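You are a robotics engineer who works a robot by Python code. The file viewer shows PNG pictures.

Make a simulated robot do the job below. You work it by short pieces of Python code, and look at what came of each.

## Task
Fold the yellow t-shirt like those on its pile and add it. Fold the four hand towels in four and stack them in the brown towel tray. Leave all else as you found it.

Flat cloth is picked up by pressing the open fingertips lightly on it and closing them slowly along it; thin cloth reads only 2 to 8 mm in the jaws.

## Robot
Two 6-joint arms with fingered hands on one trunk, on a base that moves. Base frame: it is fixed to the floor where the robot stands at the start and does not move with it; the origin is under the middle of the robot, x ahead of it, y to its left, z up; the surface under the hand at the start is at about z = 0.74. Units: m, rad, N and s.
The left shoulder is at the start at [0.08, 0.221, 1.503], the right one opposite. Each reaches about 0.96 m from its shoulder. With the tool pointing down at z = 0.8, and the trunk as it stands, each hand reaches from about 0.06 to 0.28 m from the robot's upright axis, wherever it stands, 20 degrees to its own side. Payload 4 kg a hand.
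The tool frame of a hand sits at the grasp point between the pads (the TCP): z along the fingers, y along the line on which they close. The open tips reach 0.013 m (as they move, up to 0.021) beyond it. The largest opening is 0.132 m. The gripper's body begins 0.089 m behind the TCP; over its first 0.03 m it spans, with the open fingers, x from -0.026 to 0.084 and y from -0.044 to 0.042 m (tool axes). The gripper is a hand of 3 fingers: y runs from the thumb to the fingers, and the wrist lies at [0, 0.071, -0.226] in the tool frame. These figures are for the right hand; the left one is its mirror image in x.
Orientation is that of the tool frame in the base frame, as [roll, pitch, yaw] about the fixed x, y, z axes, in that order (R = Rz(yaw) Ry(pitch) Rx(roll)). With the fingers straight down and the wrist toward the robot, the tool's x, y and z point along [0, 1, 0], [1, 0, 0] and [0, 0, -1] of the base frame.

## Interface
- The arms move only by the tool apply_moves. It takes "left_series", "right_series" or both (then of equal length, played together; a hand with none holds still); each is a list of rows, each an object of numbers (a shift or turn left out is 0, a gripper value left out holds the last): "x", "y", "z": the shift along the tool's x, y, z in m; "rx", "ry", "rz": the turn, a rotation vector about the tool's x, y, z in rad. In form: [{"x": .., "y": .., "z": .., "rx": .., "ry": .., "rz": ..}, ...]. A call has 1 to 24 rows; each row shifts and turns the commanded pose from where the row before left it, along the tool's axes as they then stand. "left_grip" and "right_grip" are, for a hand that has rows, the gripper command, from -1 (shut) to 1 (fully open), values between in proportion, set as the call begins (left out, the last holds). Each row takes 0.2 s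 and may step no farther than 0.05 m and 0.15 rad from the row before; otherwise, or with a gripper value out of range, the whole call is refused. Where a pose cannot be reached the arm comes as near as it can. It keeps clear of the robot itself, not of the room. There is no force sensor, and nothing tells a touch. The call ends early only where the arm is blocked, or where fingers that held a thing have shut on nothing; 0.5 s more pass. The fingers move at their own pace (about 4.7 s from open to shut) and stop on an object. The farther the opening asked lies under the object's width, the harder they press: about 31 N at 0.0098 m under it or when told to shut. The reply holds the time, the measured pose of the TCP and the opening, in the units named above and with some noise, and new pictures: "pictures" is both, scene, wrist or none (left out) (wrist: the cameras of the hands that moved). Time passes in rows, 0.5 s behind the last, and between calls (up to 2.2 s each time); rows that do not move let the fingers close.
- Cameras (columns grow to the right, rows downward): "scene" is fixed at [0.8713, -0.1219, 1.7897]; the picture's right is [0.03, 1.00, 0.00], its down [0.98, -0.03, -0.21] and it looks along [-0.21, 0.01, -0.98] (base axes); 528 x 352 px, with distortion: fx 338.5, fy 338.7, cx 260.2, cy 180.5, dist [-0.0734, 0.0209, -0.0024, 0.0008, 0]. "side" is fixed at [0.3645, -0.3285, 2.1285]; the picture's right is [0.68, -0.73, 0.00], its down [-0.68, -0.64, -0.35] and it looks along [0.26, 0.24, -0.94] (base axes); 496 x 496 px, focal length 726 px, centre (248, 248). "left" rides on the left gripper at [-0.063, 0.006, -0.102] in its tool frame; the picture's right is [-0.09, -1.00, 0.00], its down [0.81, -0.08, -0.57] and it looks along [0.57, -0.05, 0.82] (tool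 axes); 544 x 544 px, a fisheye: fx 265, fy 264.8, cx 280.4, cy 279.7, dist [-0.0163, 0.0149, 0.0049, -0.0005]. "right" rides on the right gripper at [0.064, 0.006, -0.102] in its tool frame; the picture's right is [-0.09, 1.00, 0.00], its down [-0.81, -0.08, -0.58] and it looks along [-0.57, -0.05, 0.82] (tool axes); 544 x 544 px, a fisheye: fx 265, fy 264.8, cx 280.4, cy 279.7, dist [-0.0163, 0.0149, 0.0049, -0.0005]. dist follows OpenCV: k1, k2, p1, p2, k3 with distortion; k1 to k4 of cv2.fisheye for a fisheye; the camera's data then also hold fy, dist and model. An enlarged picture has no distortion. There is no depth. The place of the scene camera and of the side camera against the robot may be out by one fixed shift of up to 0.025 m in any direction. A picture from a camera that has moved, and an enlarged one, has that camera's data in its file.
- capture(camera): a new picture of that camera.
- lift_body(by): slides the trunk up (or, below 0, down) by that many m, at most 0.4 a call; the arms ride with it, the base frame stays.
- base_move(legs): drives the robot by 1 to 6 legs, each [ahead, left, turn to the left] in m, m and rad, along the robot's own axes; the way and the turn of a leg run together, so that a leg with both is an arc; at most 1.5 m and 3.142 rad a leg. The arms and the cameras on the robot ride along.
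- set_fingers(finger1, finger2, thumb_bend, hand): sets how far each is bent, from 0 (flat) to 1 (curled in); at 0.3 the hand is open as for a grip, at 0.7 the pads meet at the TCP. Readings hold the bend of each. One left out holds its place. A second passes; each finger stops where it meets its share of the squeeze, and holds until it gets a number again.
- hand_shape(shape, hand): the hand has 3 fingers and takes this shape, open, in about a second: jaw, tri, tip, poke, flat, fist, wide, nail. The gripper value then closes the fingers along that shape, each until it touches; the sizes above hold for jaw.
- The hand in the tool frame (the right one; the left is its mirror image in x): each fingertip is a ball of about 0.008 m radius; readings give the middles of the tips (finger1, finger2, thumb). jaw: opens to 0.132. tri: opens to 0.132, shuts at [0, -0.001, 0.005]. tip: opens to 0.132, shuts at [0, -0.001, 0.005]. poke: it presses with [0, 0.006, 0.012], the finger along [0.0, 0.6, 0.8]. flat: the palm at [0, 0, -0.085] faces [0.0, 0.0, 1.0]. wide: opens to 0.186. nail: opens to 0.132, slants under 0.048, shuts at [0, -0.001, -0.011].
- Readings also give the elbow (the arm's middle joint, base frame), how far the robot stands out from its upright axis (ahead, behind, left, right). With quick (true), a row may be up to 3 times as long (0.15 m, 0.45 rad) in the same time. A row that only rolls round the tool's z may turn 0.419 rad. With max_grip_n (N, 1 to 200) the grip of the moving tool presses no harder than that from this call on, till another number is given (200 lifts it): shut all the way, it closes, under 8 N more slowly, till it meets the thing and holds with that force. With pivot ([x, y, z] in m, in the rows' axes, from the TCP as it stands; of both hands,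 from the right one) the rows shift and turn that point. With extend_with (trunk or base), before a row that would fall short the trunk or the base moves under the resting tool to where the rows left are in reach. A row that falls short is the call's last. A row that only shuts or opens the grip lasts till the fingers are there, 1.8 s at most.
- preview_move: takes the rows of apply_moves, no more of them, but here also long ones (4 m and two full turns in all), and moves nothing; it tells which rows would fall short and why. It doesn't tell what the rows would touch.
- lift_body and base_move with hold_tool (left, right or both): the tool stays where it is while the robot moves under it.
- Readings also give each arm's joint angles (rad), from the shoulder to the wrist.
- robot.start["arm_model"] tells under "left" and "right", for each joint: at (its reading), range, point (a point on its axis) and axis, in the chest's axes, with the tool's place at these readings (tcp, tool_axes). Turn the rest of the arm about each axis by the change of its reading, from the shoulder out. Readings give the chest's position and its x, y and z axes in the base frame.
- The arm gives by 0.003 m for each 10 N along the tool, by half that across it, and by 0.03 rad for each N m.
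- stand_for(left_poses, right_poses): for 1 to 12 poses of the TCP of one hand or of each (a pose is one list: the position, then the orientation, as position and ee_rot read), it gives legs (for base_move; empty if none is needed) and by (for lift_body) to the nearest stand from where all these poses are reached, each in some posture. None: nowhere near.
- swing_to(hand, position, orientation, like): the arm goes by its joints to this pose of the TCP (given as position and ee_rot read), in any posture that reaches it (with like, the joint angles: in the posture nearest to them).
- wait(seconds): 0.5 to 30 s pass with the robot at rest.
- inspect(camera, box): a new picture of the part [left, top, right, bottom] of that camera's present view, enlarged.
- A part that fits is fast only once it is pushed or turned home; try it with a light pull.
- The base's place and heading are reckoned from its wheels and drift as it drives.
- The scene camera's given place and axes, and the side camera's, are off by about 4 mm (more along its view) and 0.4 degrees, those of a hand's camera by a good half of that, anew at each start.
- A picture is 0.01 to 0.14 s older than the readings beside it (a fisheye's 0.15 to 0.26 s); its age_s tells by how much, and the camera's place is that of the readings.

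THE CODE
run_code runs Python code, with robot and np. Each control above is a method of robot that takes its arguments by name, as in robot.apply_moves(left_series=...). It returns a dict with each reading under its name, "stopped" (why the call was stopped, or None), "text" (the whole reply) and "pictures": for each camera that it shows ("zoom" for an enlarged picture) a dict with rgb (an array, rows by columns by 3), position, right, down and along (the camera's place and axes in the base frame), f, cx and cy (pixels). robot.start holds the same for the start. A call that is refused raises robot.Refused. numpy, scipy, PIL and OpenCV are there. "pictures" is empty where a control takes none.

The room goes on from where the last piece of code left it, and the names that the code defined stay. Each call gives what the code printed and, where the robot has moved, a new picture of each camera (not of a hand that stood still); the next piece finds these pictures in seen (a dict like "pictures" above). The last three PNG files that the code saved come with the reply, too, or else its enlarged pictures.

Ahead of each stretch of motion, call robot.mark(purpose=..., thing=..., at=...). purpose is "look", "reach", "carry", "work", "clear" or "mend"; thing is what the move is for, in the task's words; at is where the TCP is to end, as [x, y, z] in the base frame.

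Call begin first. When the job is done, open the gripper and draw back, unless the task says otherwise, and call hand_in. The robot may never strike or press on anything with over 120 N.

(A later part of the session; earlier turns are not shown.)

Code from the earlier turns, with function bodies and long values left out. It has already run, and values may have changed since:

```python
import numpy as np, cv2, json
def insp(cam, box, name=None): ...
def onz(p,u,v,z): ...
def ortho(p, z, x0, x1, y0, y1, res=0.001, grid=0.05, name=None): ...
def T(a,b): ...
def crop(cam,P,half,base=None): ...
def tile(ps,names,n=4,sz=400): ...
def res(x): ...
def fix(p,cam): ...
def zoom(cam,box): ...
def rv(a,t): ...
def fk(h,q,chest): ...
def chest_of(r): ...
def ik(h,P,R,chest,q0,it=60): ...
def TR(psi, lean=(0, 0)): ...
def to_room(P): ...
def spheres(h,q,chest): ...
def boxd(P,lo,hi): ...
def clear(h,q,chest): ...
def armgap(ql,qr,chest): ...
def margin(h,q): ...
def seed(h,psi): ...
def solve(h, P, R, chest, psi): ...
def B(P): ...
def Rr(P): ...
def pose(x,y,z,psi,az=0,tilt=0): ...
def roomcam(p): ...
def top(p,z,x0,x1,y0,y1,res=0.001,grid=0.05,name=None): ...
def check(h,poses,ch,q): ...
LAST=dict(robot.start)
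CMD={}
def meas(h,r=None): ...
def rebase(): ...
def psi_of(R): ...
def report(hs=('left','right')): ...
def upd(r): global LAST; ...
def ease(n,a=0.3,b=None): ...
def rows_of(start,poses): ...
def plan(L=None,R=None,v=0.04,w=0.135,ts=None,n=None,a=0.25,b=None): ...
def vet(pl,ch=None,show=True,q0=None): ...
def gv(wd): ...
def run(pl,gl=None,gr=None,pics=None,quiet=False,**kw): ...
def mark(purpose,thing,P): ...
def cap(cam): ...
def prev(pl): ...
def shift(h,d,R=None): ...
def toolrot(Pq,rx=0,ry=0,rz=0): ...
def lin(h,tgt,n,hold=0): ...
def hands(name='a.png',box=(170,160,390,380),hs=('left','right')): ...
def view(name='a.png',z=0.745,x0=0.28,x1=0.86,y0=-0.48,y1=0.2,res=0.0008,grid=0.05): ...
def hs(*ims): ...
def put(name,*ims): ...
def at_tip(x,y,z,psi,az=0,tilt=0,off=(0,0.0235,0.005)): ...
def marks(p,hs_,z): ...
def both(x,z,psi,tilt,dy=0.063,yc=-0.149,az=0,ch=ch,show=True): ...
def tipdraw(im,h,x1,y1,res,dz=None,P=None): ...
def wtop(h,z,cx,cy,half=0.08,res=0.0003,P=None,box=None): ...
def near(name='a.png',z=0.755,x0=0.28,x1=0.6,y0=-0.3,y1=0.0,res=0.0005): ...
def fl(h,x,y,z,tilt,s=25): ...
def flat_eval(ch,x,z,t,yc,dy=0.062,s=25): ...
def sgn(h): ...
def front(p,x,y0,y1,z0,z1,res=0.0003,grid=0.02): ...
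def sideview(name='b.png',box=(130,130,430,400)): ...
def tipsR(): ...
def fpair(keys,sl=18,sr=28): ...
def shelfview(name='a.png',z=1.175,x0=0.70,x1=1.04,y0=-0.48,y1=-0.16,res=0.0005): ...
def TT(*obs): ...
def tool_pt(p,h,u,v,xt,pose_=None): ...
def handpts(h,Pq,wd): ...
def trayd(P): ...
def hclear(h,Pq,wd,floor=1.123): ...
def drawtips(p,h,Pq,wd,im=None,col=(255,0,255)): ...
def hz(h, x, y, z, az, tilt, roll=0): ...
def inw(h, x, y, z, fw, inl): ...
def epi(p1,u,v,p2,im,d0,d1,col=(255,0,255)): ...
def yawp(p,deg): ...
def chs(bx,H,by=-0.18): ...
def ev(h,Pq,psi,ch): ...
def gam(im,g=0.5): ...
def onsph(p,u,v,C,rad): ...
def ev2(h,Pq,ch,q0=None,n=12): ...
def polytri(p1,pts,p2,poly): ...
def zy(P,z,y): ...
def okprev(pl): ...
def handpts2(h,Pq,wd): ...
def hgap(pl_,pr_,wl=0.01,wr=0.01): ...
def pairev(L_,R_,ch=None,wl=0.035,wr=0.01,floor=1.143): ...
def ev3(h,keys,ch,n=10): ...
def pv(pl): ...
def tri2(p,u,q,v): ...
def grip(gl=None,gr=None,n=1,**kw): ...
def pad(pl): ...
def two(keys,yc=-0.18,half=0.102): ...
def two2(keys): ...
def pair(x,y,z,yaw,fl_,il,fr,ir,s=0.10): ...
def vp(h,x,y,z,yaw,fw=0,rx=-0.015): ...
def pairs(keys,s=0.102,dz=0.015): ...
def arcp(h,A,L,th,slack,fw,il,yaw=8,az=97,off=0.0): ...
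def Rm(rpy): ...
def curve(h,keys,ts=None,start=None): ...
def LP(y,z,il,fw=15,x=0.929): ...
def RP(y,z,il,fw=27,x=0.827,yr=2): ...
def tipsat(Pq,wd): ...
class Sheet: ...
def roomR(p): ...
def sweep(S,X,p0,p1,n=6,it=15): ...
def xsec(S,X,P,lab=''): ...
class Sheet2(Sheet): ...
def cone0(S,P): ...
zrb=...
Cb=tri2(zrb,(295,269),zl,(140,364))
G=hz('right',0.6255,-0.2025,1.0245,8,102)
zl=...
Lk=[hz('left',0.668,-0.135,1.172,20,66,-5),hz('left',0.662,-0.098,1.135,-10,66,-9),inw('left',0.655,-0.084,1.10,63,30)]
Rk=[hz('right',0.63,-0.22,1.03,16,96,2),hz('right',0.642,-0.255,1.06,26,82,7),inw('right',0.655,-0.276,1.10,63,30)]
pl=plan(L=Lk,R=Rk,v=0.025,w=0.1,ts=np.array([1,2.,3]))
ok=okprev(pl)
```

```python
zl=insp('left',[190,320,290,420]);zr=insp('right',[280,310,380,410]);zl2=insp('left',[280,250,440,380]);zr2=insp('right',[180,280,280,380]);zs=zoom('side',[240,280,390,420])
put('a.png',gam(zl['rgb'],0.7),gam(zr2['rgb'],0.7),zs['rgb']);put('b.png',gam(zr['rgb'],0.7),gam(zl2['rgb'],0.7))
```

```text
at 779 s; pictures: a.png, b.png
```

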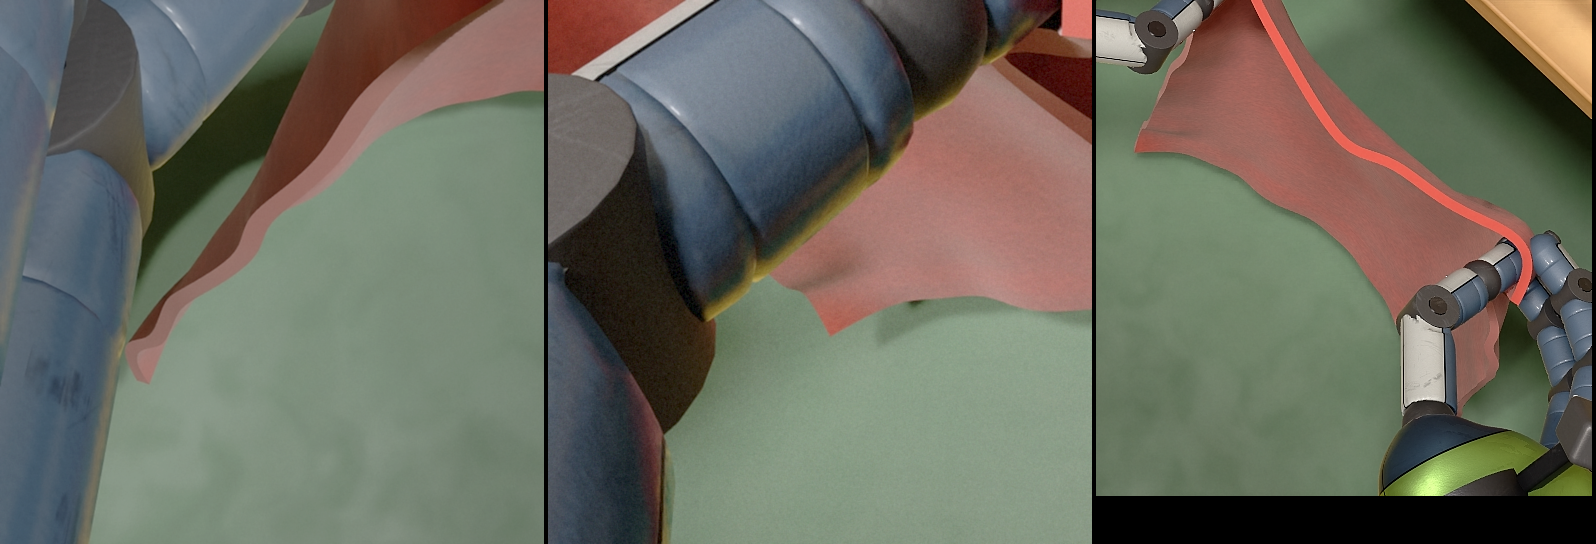

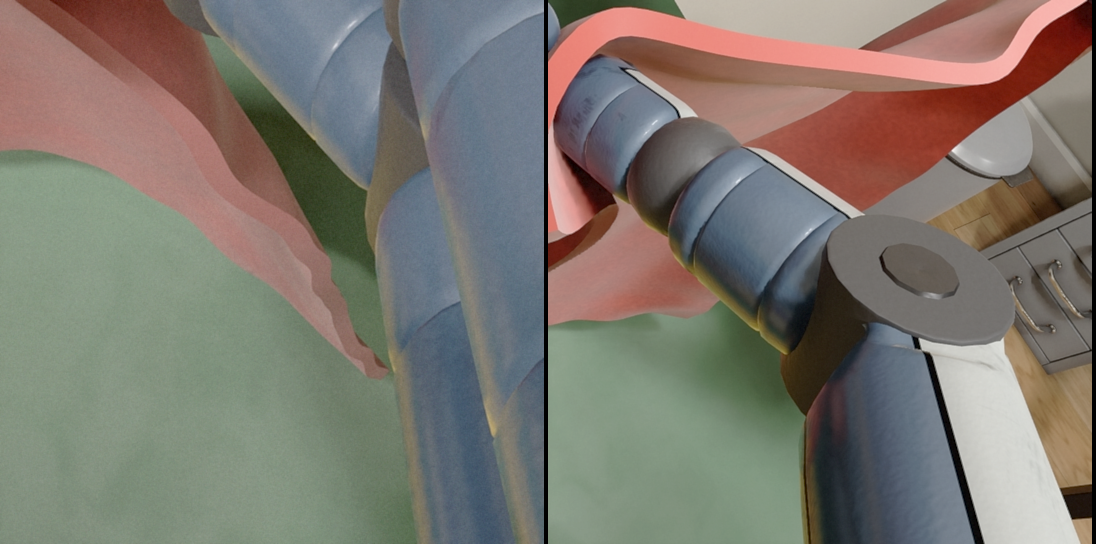

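```python
print('left bottom',tri2(zl,(150,384),zr2,(284,336)),tri2(zl,(150,384),zs,(39,151)))
print('right bottom',Rr(onz(zr,380,378,0.783)))
d=two([(0.652,1.060,61,30),(0.612,1.040,56,30),(0.555,0.975,43,30),(0.488,0.90,20,33),(0.468,0.868,10,35)],half=0.102)
pl=plan(**d,v=0.022);vet(pl);print(pv(pl))
```

```text
left bottom (array([ 0.6298, -0.0641,  0.7824]), np.float64(0.0044476728354456855)) (array([ 0.6295, -0.0647,  0.7876]), np.float64(0.004895051503412889))
right bottom [ 0.6488 -0.2966  0.783 ]
left N 26 maxerr 0.000@4 margin 0.24@25 clear 0.079 shelf @0 q [ 0.16 -0.28  1.98  1.33 -1.77  1.48]
right N 26 maxerr 0.000@4 margin 0.16@25 clear 0.079 shelf @1 q [ 0.36 -0.32  2.01  1.34 -1.85  1.45]
armgap 0.173@0
ok
at 779 s; pictures: scene, side
```

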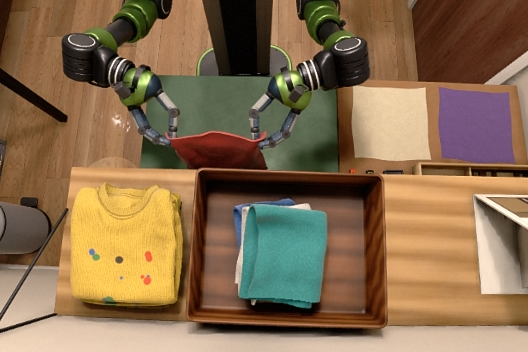

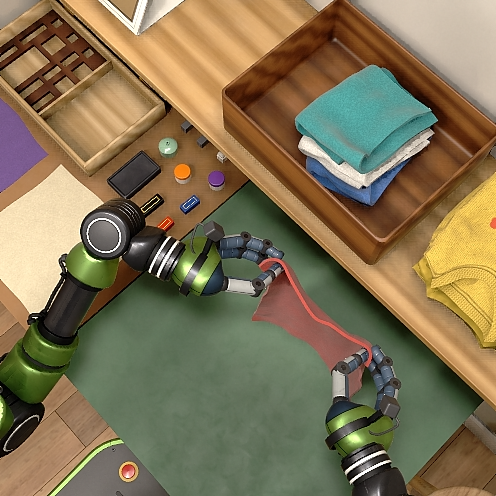

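```python
d=two([(0.652,1.060,61,30),(0.612,1.040,56,30),(0.555,0.975,43,30),(0.488,0.90,20,33),(0.468,0.868,10,35)],half=0.103)
pl=plan(**d,v=0.022)
if okprev(pl):
    mark('work','red hand towel',d['L'][-1])
    run(pl)
    zs,zc=near('a.png',0.746,0.40,0.72,-0.36,0.0,0.0005)
```

```text
left [ 0.468  -0.0755  0.8692] psi 83 err mm [-0.   1.5  1.2] rot [ 0.001  0.001 -0.   ] w 0.0 [0.71, 0.72, 0.7] tipz [0.864  0.8617 0.8719]
right [ 0.4691 -0.2817  0.8675] psi -83 err mm [ 1.1  1.3 -0.5] rot [ 0.003 -0.007 -0.005] w 0.0 [0.71, 0.71, 0.7] tipz [0.8624 0.8579 0.8675]
t 786.4 chest [0.0971, -0.1801, 1.3732] stopped None
at 786 s; pictures: scene, right, left, side, a.png
```

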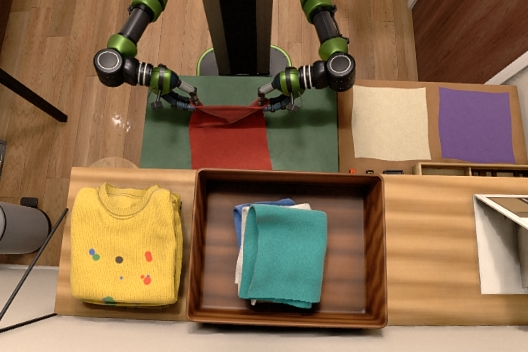

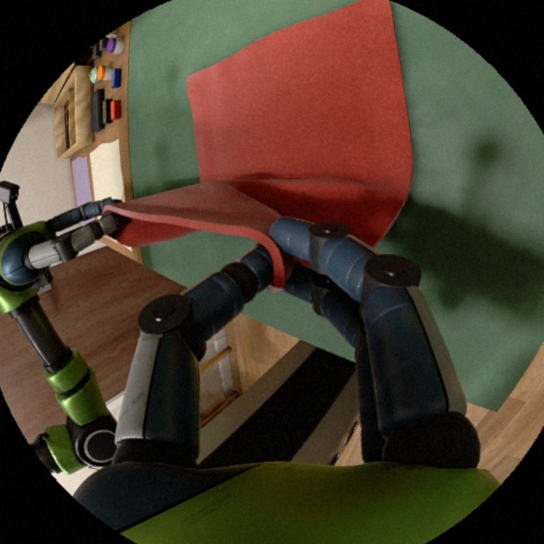

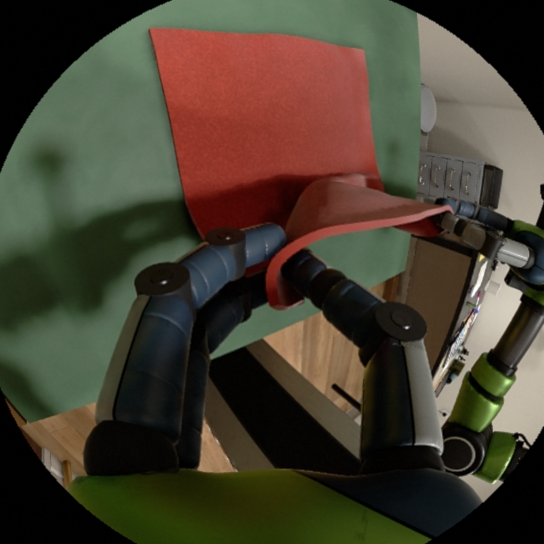

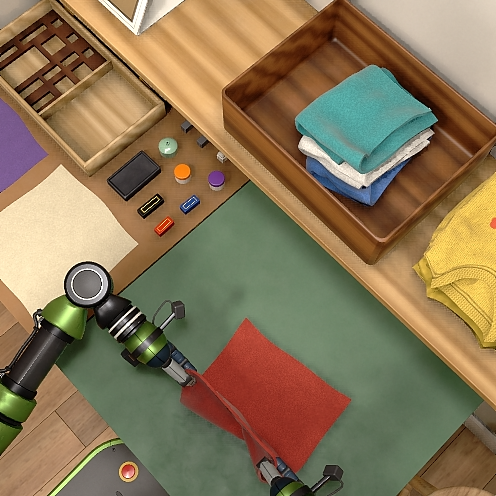

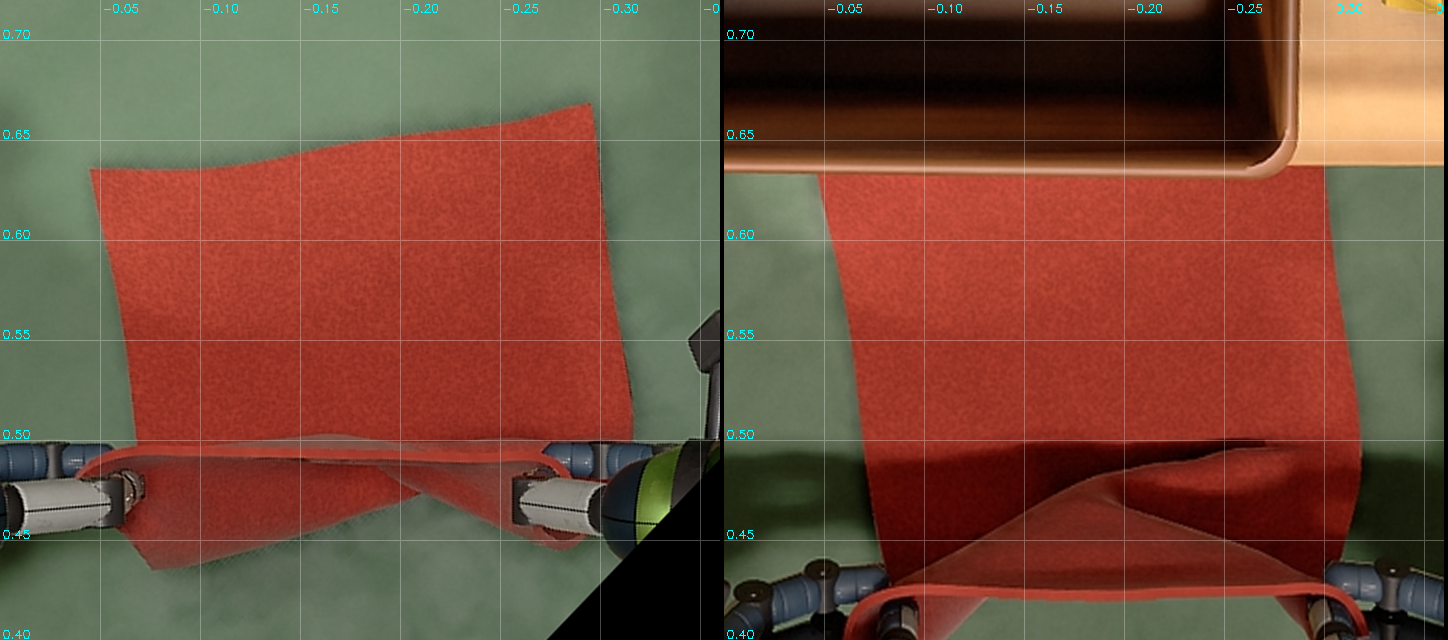

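```python
pL=cap('left');pR=cap('right')
print(Rr(onz(pL,150,28,0.746)),Rr(onz(pL,364,49,0.746)),Rr(onz(pR,187,77,0.746)))
d=two2([(0.505,-0.187,0.828,10,37,5,0.105),(0.56,-0.183,0.797,10,39,7.5,0.106),(0.60,-0.178,0.785,8,40,7.5,0.107),(0.630,-0.174,0.776,6,40,7.5,0.107)])
pl=plan(**d,v=0.018);vet(pl)
if okprev(pl):
    mark('work','red hand towel',d['L'][-1])
    run(pl)
    zs,zc=near('a.png',0.752,0.44,0.72,-0.36,0.0,0.0005)
    put('b.png',gam(insp('left',[170,140,390,360])['rgb'],0.8),gam(insp('right',[170,140,390,360])['rgb'],0.8))
```

```text
[ 0.6333 -0.044   0.746 ] [ 0.669  -0.2933  0.746 ] [ 0.6365 -0.0453  0.746 ]
left N 16 maxerr 0.000@14 margin 0.24@0 clear 0.037 table @15 q [ 0.14  0.13  1.24  1.39 -1.57  1.26]
right N 16 maxerr 0.000@14 margin 0.10@5 clear 0.037 table @15 q [ 0.24  0.32  0.99  1.32 -1.81  1.14]
armgap 0.198@0
left [ 0.6165 -0.0672  0.7764] psi 92 err mm [0.5 0.7 0.4] rot [ 0.003  0.    -0.001] w 0.0 [0.71, 0.72, 0.7] tipz [0.7715 0.7707 0.7799]
right [ 0.6456 -0.2788  0.7753] psi -77 err mm [ 1.7  1.3 -0.7] rot [-0.003 -0.006 -0.   ] w 0.0 [0.71, 0.71, 0.7] tipz [0.7693 0.7665 0.7758]
t 790.2 chest [0.0991, -0.1803, 1.3732] stopped None
at 790 s; pictures: scene, right, left, side, a.png, b.png
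```

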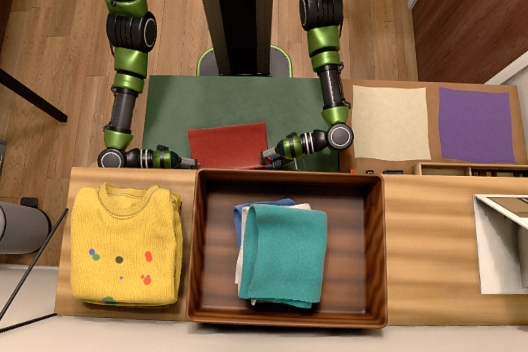

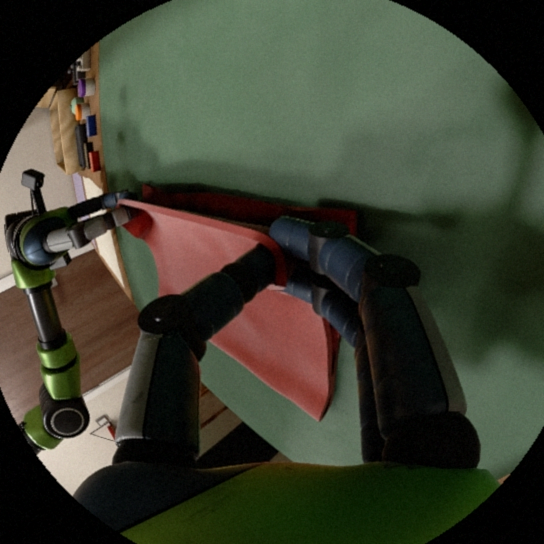

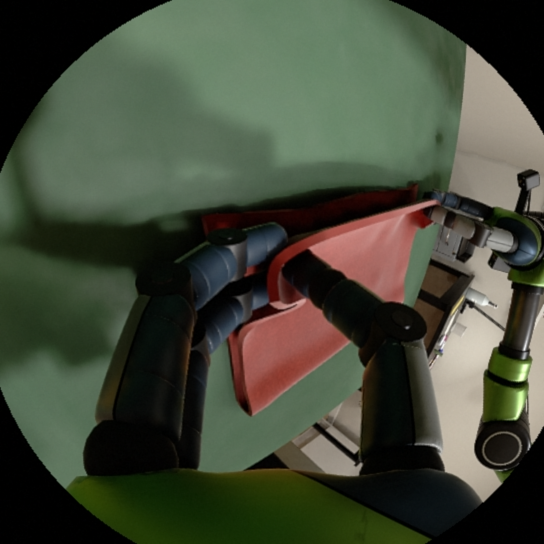

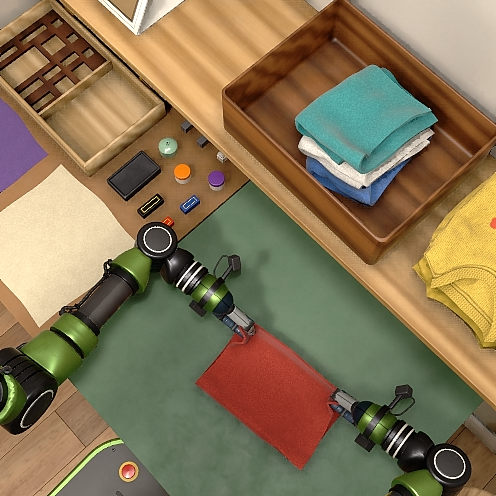

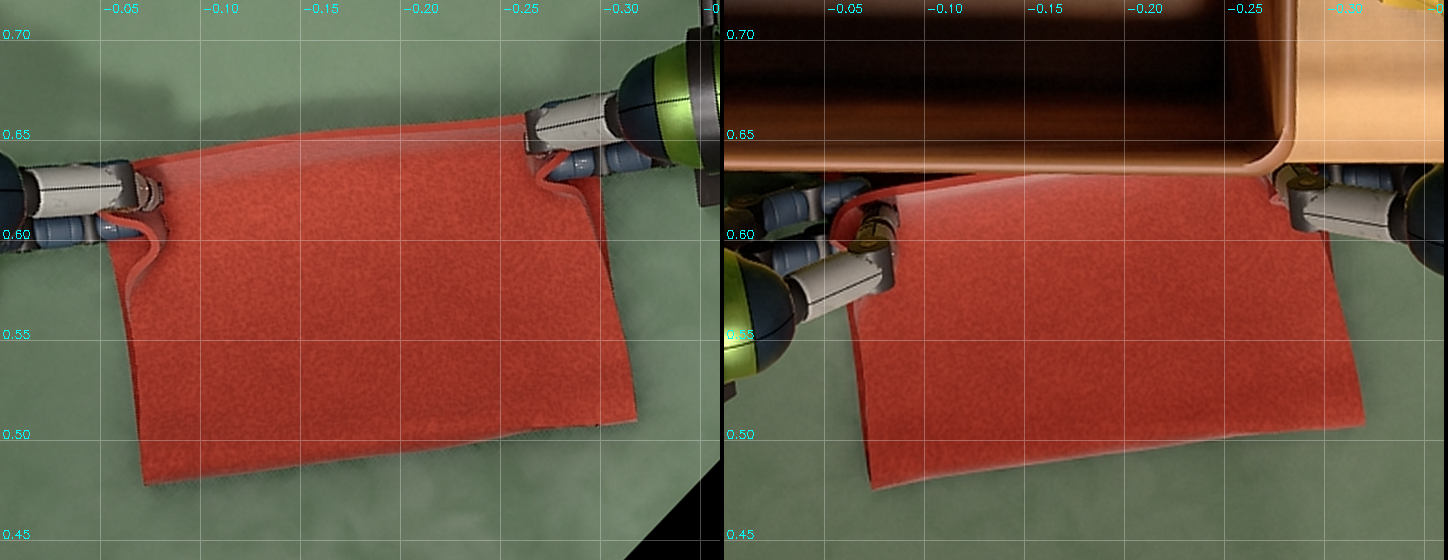

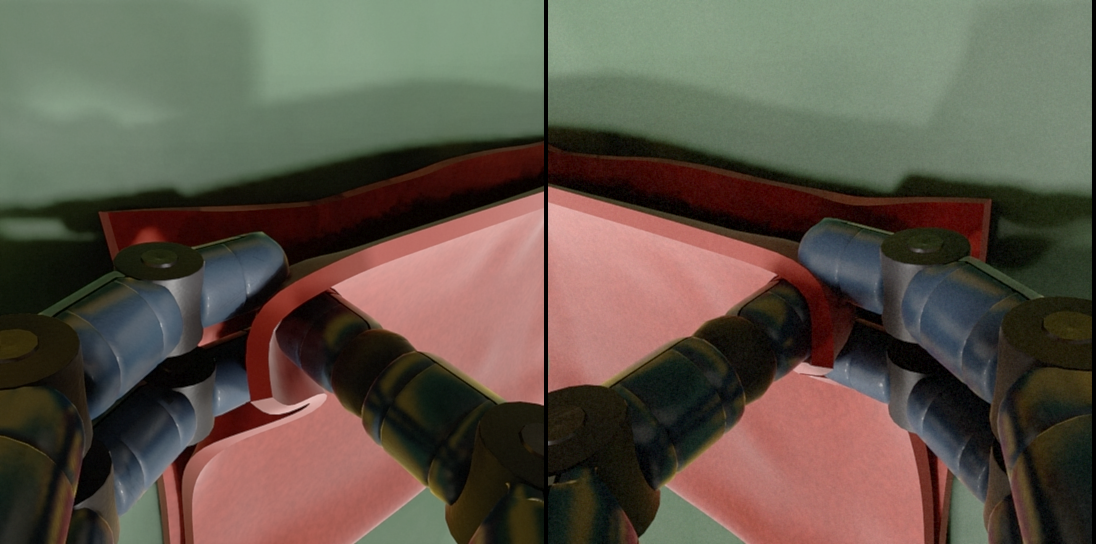

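```python
d=two2([(0.630,-0.174,0.777,6,40,7.5,0.137),(0.628,-0.174,0.805,6,38,7.5,0.155),(0.61,-0.176,0.84,7,30,7.5,0.15)])
pl=plan(**d,v=0.018);pl={h:[CMD[h]]*3+pl[h] for h in pl};vet(pl)
if okprev(pl):
    mark('clear','red hand towel',d['L'][-1])
    run(pl,gl=0.03,gr=0.03)
    zs,zc=near('a.png',0.752,0.44,0.72,-0.36,0.0,0.0005)
```

```text
left N 12 maxerr 0.000@4 margin 0.32@7 clear 0.037 table @3 q [ 0.19  0.01  1.67  1.23 -1.67  1.52]
right N 12 maxerr 0.000@0 margin 0.10@7 clear 0.037 table @3 q [ 0.29  0.19  1.45  1.23 -1.91  1.39]
armgap 0.217@0
left [ 0.5907 -0.0264  0.8404] psi 93 err mm [0.2 0.9 0.4] rot [ 0.001  0.002 -0.001] w 0.0307 [0.61, 0.61, 0.61] tipz [0.8262 0.8231 0.8496]
right [ 0.6308 -0.3247  0.8401] psi -78 err mm [1.2 0.  0.1] rot [ 0.002 -0.007  0.   ] w 0.0319 [0.61, 0.61, 0.6] tipz [0.8258 0.8227 0.8492]
t 793.7 chest [0.0988, -0.1803, 1.3732] stopped None
at 794 s; pictures: scene, right, left, side, a.png
```

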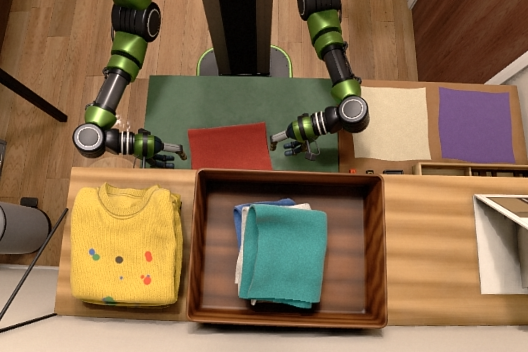

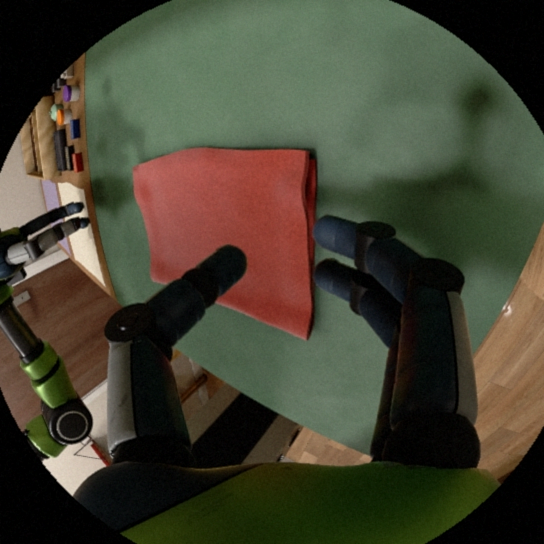

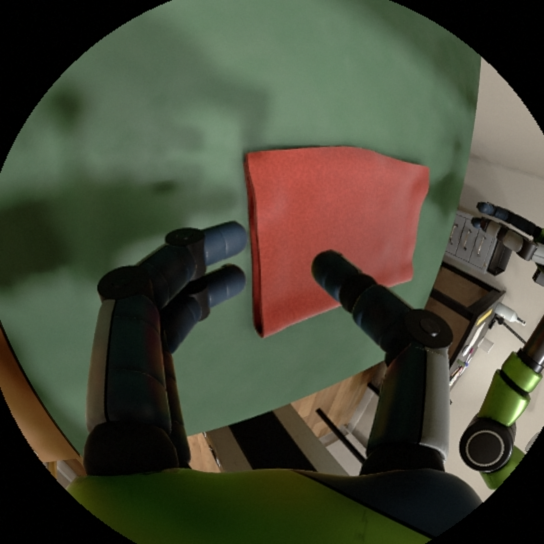

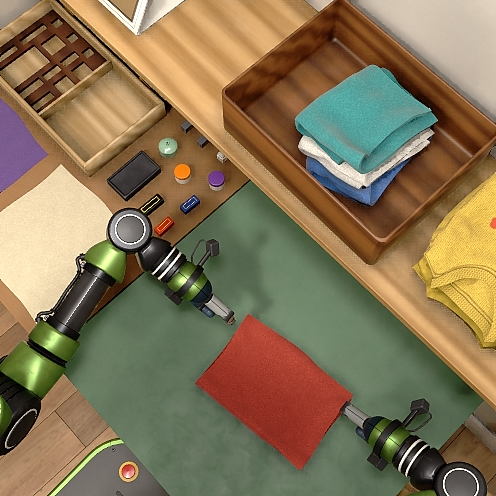

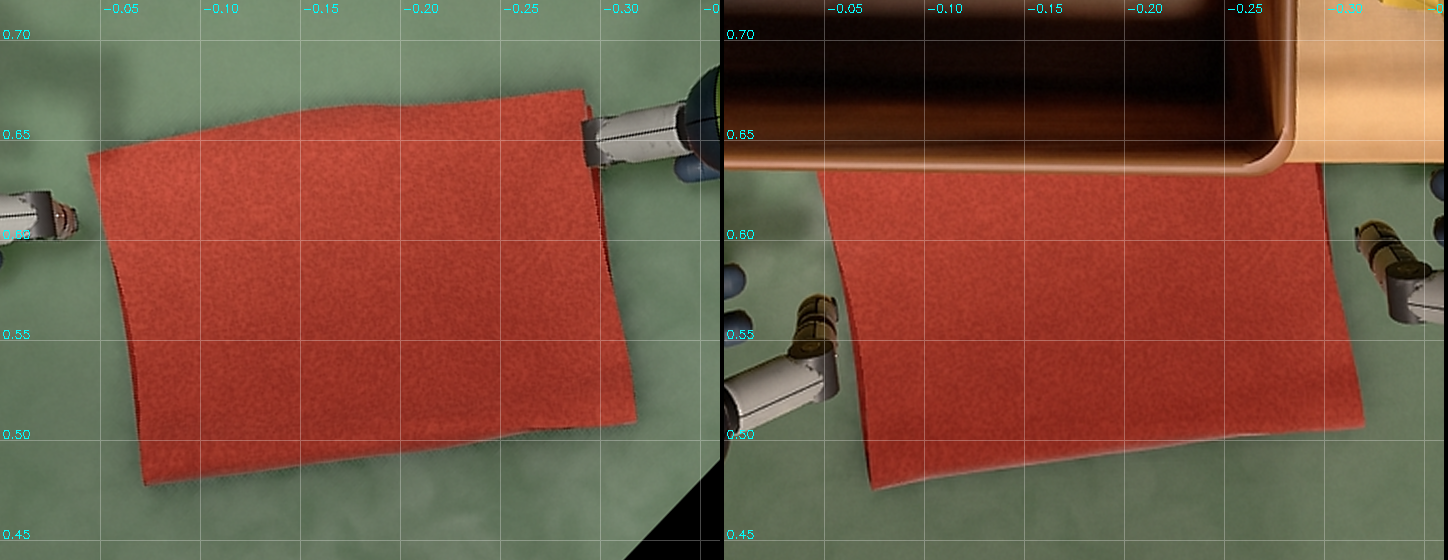

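```python
YW=8.5
GR=vp('right',0.521,-0.1905,0.7558,YW);GL=vp('left',0.625,-0.173,0.756,YW)
RB=yawp(inw('right',0.521,-0.1905,0.772,22,8),YW)
print(tipsat(GR,0.056),tipsat(GL,0.056),tipsat(RB,0.01))
print(hgap(GL,RB,0.056,0.01),hgap(vp('left',0.63,-0.165,0.80,YW),RB,0.056,0.01))
Rk=[yawp(inw('right',0.565,-0.245,0.835,4,12),YW),vp('right',0.523,-0.192,0.79,YW),GR]
Lk=[yawp(inw('left',0.62,-0.035,0.845,4,22),YW),yawp(inw('left',0.635,-0.045,0.84,2,16),YW),yawp(inw('left',0.64,-0.05,0.835,2,14),YW)]
pl=plan(L=Lk,R=Rk,v=0.022,ts=np.array([1,2,2.9]),b=0.4);vet(pl);print(pv(pl),min(hgap(a,b,0.056,0.056) for a,b in zip(pl['left'],pl['right'])))
pairev(GL,RB,wl=0.056)
```

```text
[[ 0.5382 -0.2244  0.7513]
 [ 0.5145 -0.2279  0.7513]
 [ 0.5155 -0.154   0.7512]] [[ 0.6078 -0.1391  0.7515]
 [ 0.6315 -0.1356  0.7515]
 [ 0.6305 -0.2095  0.7514]] [[ 0.5363 -0.2005  0.7702]
 [ 0.5143 -0.2038  0.7612]
 [ 0.5196 -0.1761  0.7701]]
0.017 0.029
left N 20 maxerr 0.000@3 margin 0.34@0 clear 0.074 shelf @18 q [-0.    0.17  1.59  0.93 -1.58  1.75]
right N 20 maxerr 0.000@12 margin 0.11@0 clear 0.047 table @19 q [-0.33 -0.05  1.69  0.67 -1.48  1.79]
armgap 0.101@14
ok 0.082
L e0.000 m0.73 c0.047 {'tray': 0.0304, 'floor': -0.4005} | R e0.000 m0.70 c0.055 {'tray': 0.1764, 'floor': -0.3898} | hgap 0.017 armgap 0.023 [ 1.33  0.62 -1.27  1.96] [ 1.86  0.83 -1.2   1.41]
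at 794 s; pictures: scene, side
```

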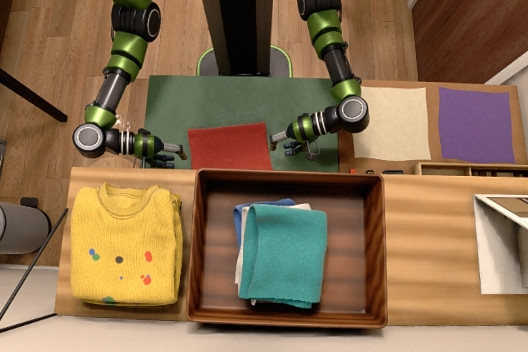

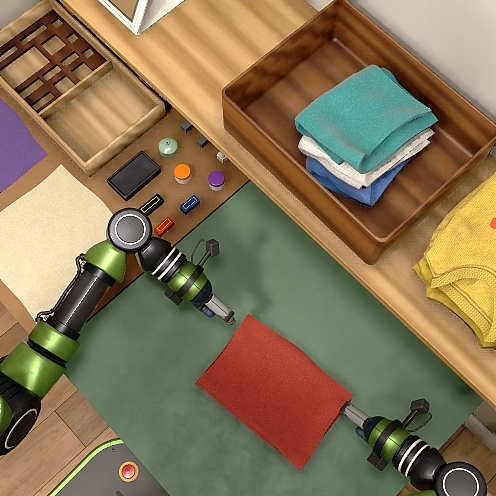

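```python
if okprev(pl):
    mark('reach','red hand towel',GR)
    run(pl,gl=0.056,gr=0.058)
    grip(gr=0.0);
    if LAST['right_width']>0.016: grip(gr=0.0)
    zs,zc=near('a.png',0.752,0.44,0.72,-0.36,0.0,0.0005)
    put('b.png',gam(insp('right',[170,140,390,360])['rgb'],0.8),gam(insp('left',[290,180,480,370])['rgb'],0.8))
```

```text
left [ 0.6402 -0.0494  0.8359] psi 98 err mm [0.2 0.6 0.9] rot [ 0.002 -0.001 -0.001] w 0.0556 [0.53, 0.53, 0.53] tipz [0.8233 0.8221 0.8407]
right [ 0.5231 -0.1889  0.7589] psi -82 err mm [2.1 1.6 3.1] rot [ 0.003 -0.009 -0.   ] w 0.0579 [0.52, 0.52, 0.52] tipz [0.7542 0.7548 0.7545]
t 797.9 chest [0.0979, -0.1799, 1.3733] stopped None
right [ 0.5235 -0.1891  0.7584] psi -81 err mm [2.5 1.4 2.6] rot [ 0.003 -0.009  0.002] w 0.0115 [0.7, 0.7, 0.66] tipz [0.7551 0.7542 0.7562]
t 801.7 chest [0.098, -0.1798, 1.3732] stopped None
at 802 s; pictures: scene, right, left, side, a.png, b.png
```

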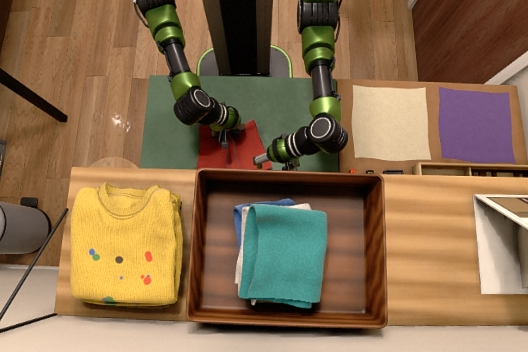

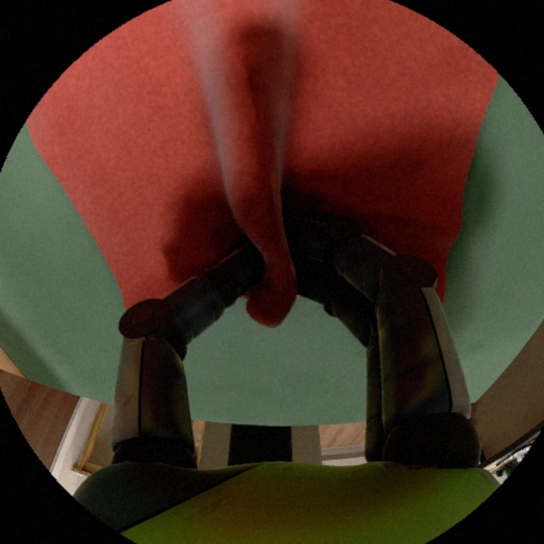

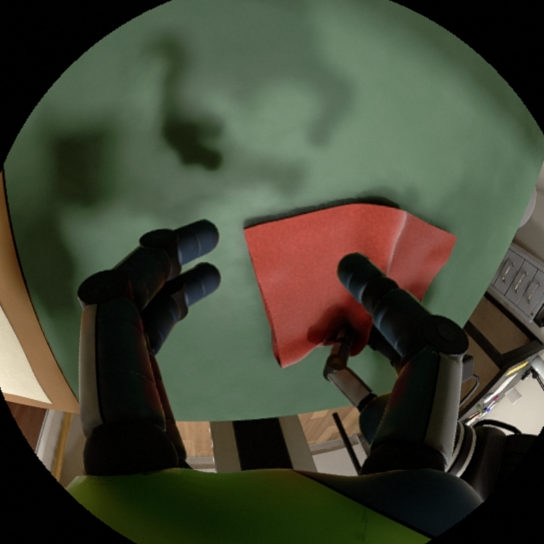

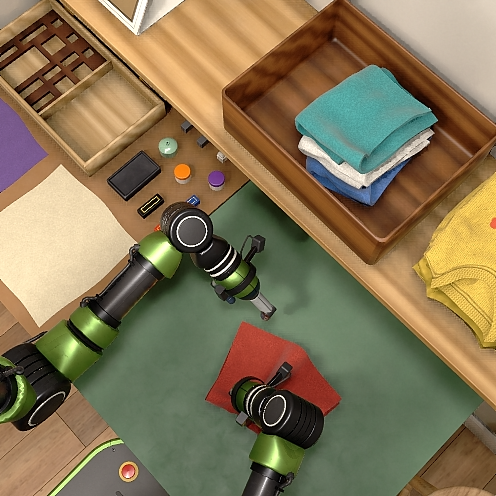

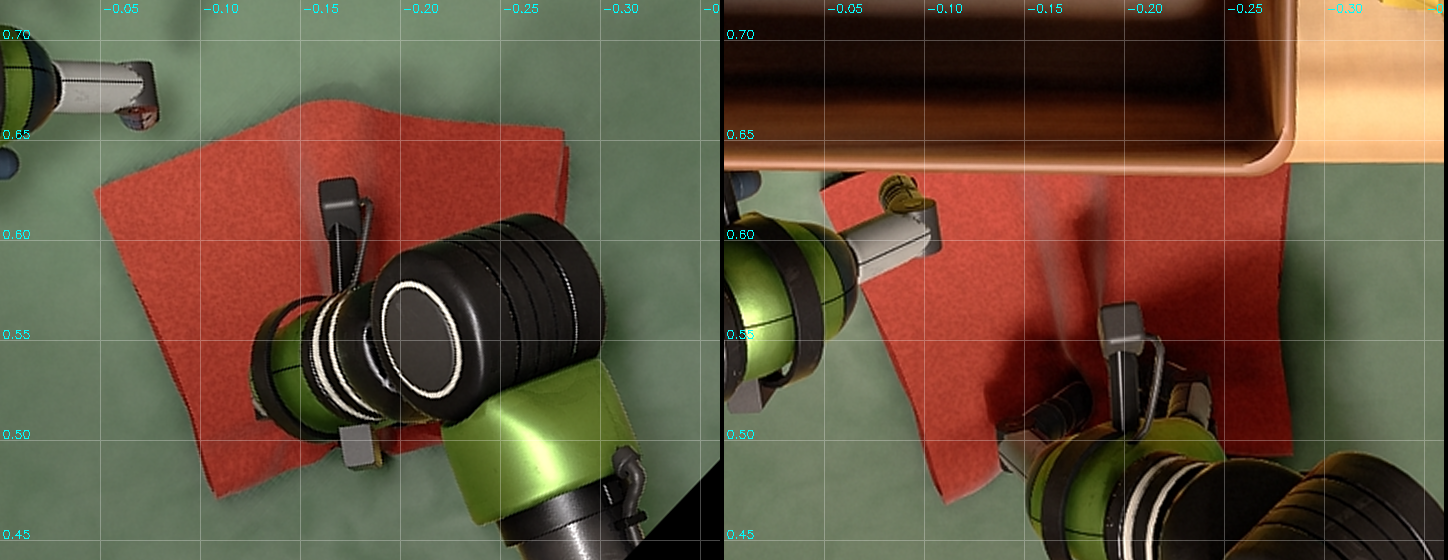

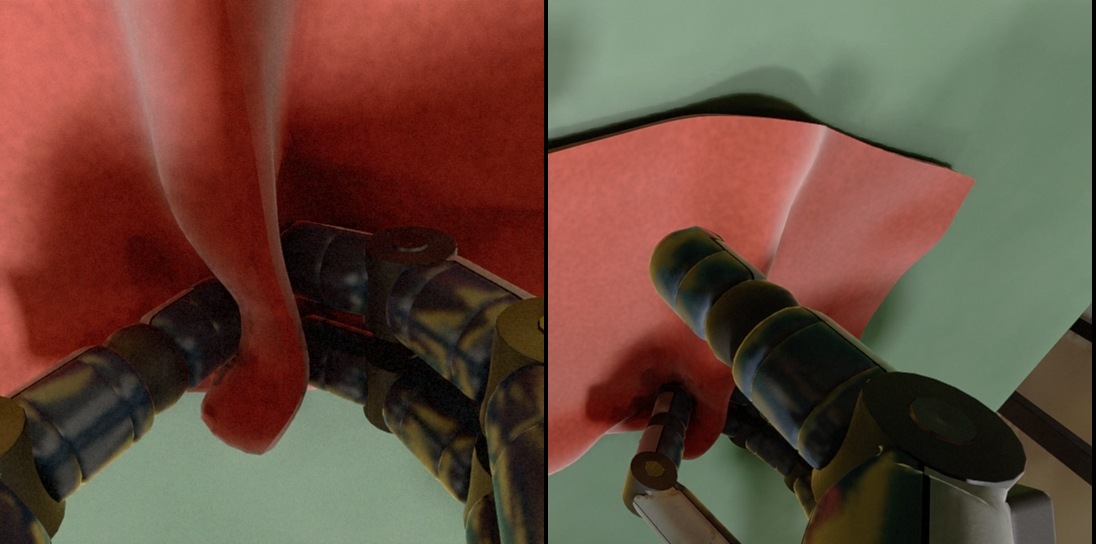

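```python
GL=vp('left',0.626,-0.169,0.756,YW)
RB=yawp(inw('right',0.521,-0.1905,0.770,22,8),YW)
Rk=[yawp(inw('right',0.521,-0.1905,0.766,15,5),YW),RB,RB]
Lk=[yawp(inw('left',0.642,-0.10,0.825,1,8),YW),vp('left',0.629,-0.166,0.793,YW),GL]
pl=plan(L=Lk,R=Rk,v=0.02,w=0.08,ts=np.array([1,2,3]),b=0.4);vet(pl);hg=[hgap(a,b,0.056,0.012) for a,b in zip(pl['left'],pl['right'])];print(hg)
print([tipsat(b,0.0115)[:,2].min() for b in pl['right']])
if okprev(pl) and min(hg)>0.008:
    mark('reach','red hand towel',GL)
    run(pl)
    put('b.png',gam(cap('left')['rgb'],0.8),zoom('side',[190,300,370,480])['rgb'])
```

```text
left N 21 maxerr 0.000@3 margin 0.43@0 clear 0.047 table @20 q [-0.38  0.25  1.33  0.62 -1.28  1.96]
right N 21 maxerr 0.000@9 margin 0.53@0 clear 0.047 table @0 q [-0.27 -0.27  1.85  0.84 -1.19  1.41]
armgap 0.026@20
[0.082, 0.081, 0.079, 0.077, 0.074, 0.072, 0.071, 0.069, 0.063, 0.049, 0.034, 0.027, 0.024, 0.022, 0.021, 0.021, 0.02, 0.02, 0.02, 0.02, 0.02]
[np.float64(0.7512), np.float64(0.7517), np.float64(0.7525), np.float64(0.7536), np.float64(0.7549), np.float64(0.756), np.float64(0.7568), np.float64(0.7575), np.float64(0.7583), np.float64(0.7589), np.float64(0.7592), np.float64(0.7592), np.float64(0.7591), np.float64(0.7591), np.float64(0.7591), np.float64(0.7591), np.float64(0.7591), np.float64(0.7591), np.float64(0.7591), np.float64(0.7591), np.float64(0.7591)]
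left [ 0.626  -0.1684  0.7591] psi 98 err mm [0.  0.6 3.1] rot [ 0.001 -0.002 -0.004] w 0.0556 [0.53, 0.53, 0.53] tipz [0.7552 0.7546 0.7538]
right [ 0.5222 -0.1898  0.7699] psi -79 err mm [ 1.2  0.7 -0.1] rot [-0.001 -0.004 -0.003] w 0.0114 [0.7, 0.7, 0.66] tipz [0.77   0.7606 0.7696]
t 806.4 chest [0.0976, -0.1803, 1.3733] stopped None
at 807 s; pictures: scene, right, left, side, b.png
```

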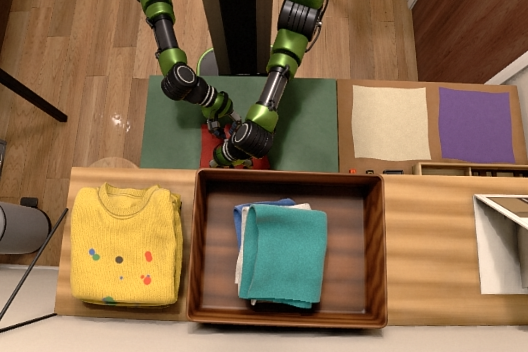

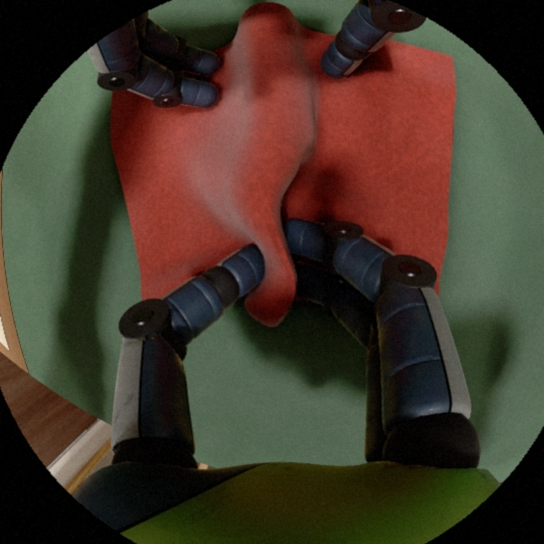

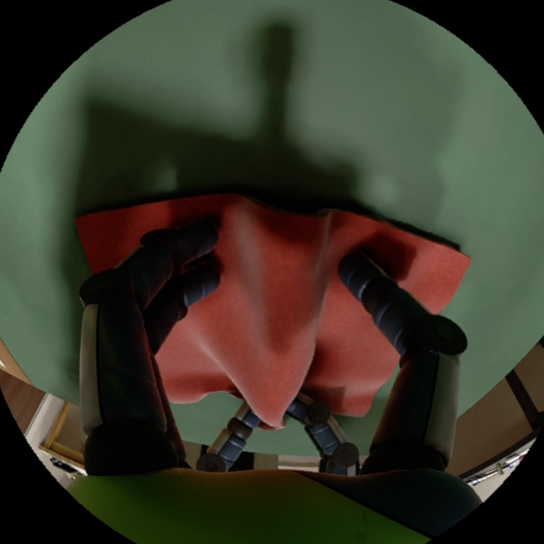

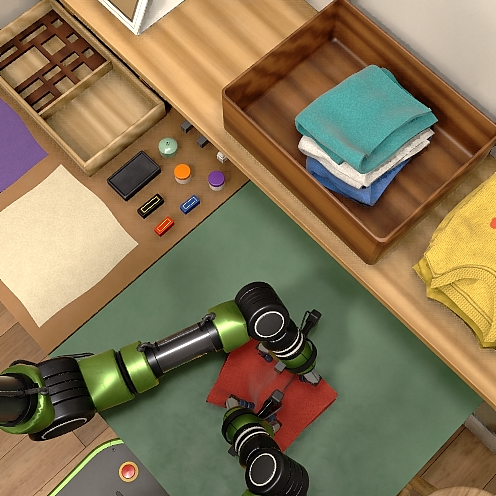

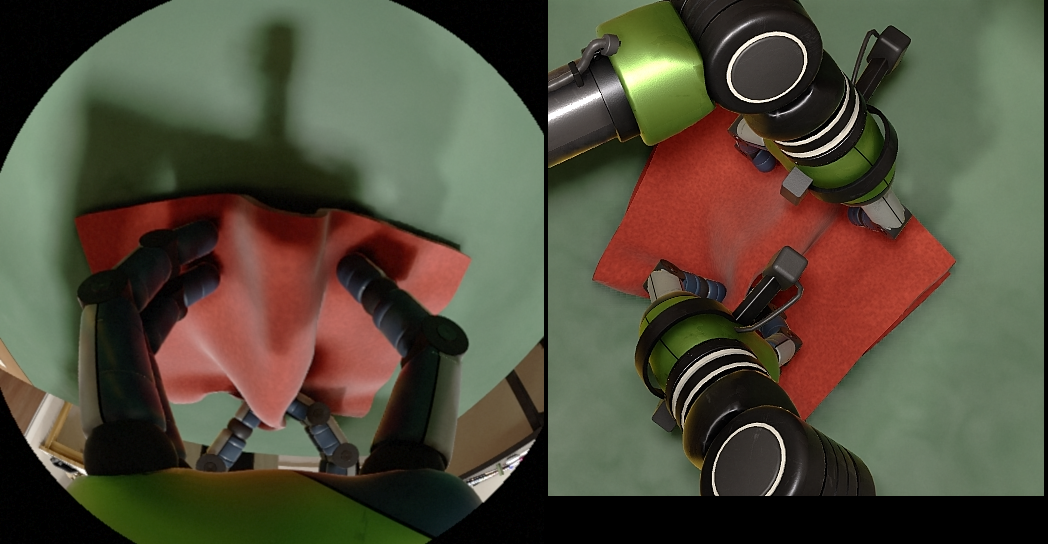

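```python
grip(gl=0.0)
if LAST['left_width']>0.016: grip(gl=0.0)
put('b.png',gam(insp('left',[170,140,390,360])['rgb'],0.8),gam(insp('right',[150,0,400,250])['rgb'],0.8))
ks=[(0.565,-0.17,0.835,2,3,10,19,16),(0.562,-0.165,0.93,2,7,28,14,30)]
d=pairs([(0.571,-0.177,0.835,6,3,10,19,16),(0.564,-0.167,0.93,3,7,28,14,30)],s=0.105,dz=0.014)
pl=plan(**d,v=0.022,w=0.09);vet(pl);print(pv(pl),[hgap(a,b,0.012,0.012) for a,b in zip(pl['left'],pl['right'])])
```

```text
left [ 0.6264 -0.1685  0.759 ] psi 98 err mm [0.4 0.5 3. ] rot [ 0.001 -0.002 -0.004] w 0.0084 [0.72, 0.71, 0.65] tipz [0.7541 0.7548 0.7552]
t 810.9 chest [0.0976, -0.1804, 1.3732] stopped None
left N 11 maxerr 0.000@0 margin 0.50@10 clear 0.051 table @0 q [-0.16  0.13  1.79  1.14 -1.51  1.84]
right N 11 maxerr 0.000@0 margin 0.41@10 clear 0.056 table @0 q [-0.1  -0.2   2.16  1.19 -1.53  1.74]
armgap 0.026@0
ok [0.02, 0.021, 0.024, 0.029, 0.031, 0.035, 0.04, 0.046, 0.052, 0.053, 0.054]
at 811 s; pictures: scene, left, side, b.png
```

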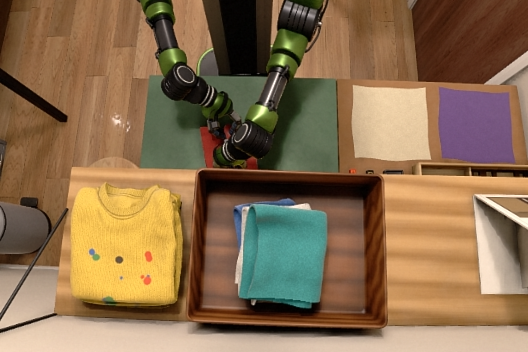

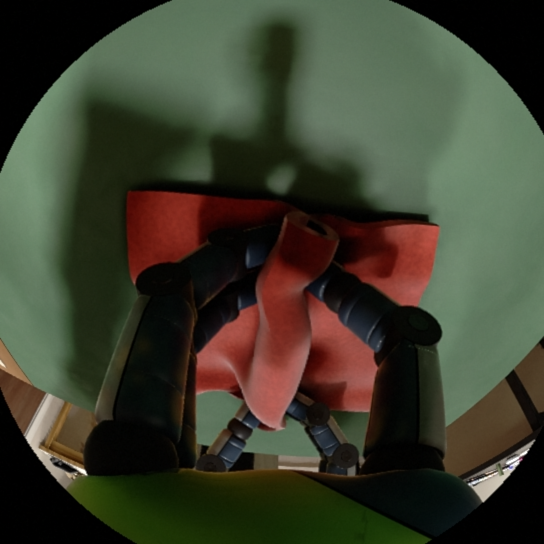

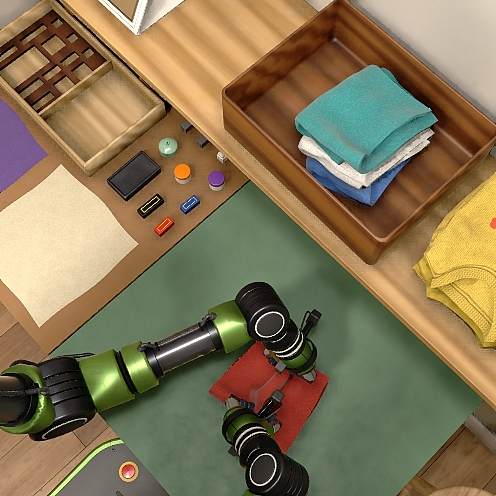

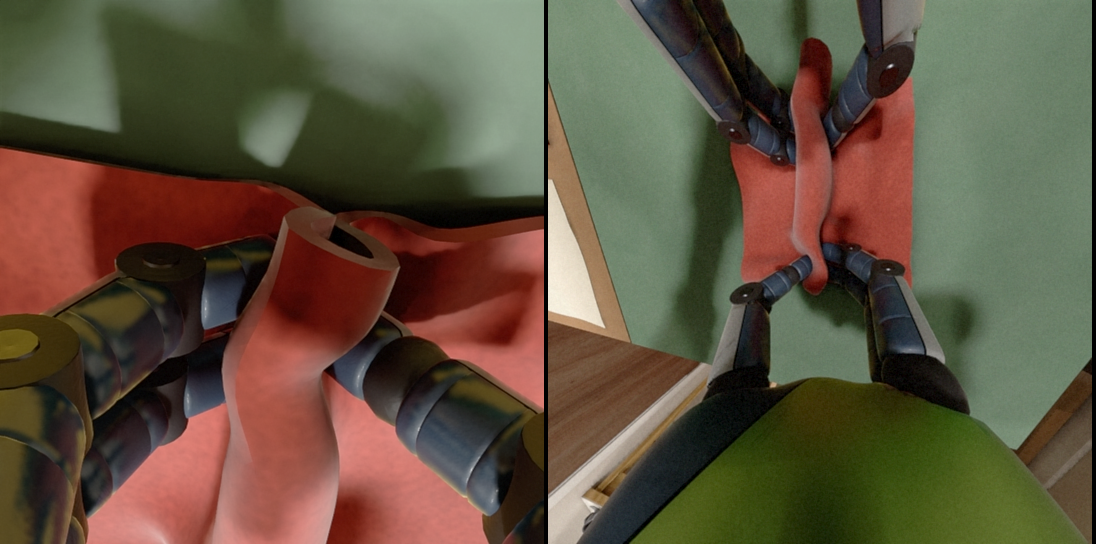

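```python
mark('carry','red hand towel',d['L'][-1])
run(pl)
put('b.png',gam(insp('left',[150,170,410,430])['rgb'],0.8),gam(insp('right',[150,100,420,400])['rgb'],0.8),zoom('side',[200,300,340,440])['rgb'])
```

```text
left [ 0.6166 -0.1632  0.9235] psi 89 err mm [0.2 1.1 0.5] rot [ 0.003  0.    -0.   ] w 0.0088 [0.72, 0.71, 0.65] tipz [0.9188 0.917  0.9274]
right [ 0.5127 -0.169   0.9369] psi -79 err mm [ 1.1  0.8 -0.1] rot [-0.001 -0.006  0.001] w 0.0109 [0.71, 0.71, 0.66] tipz [0.9342 0.9273 0.9412]
t 813.7 chest [0.0982, -0.1802, 1.3732] stopped None
at 814 s; pictures: scene, right, left, side, b.png
```

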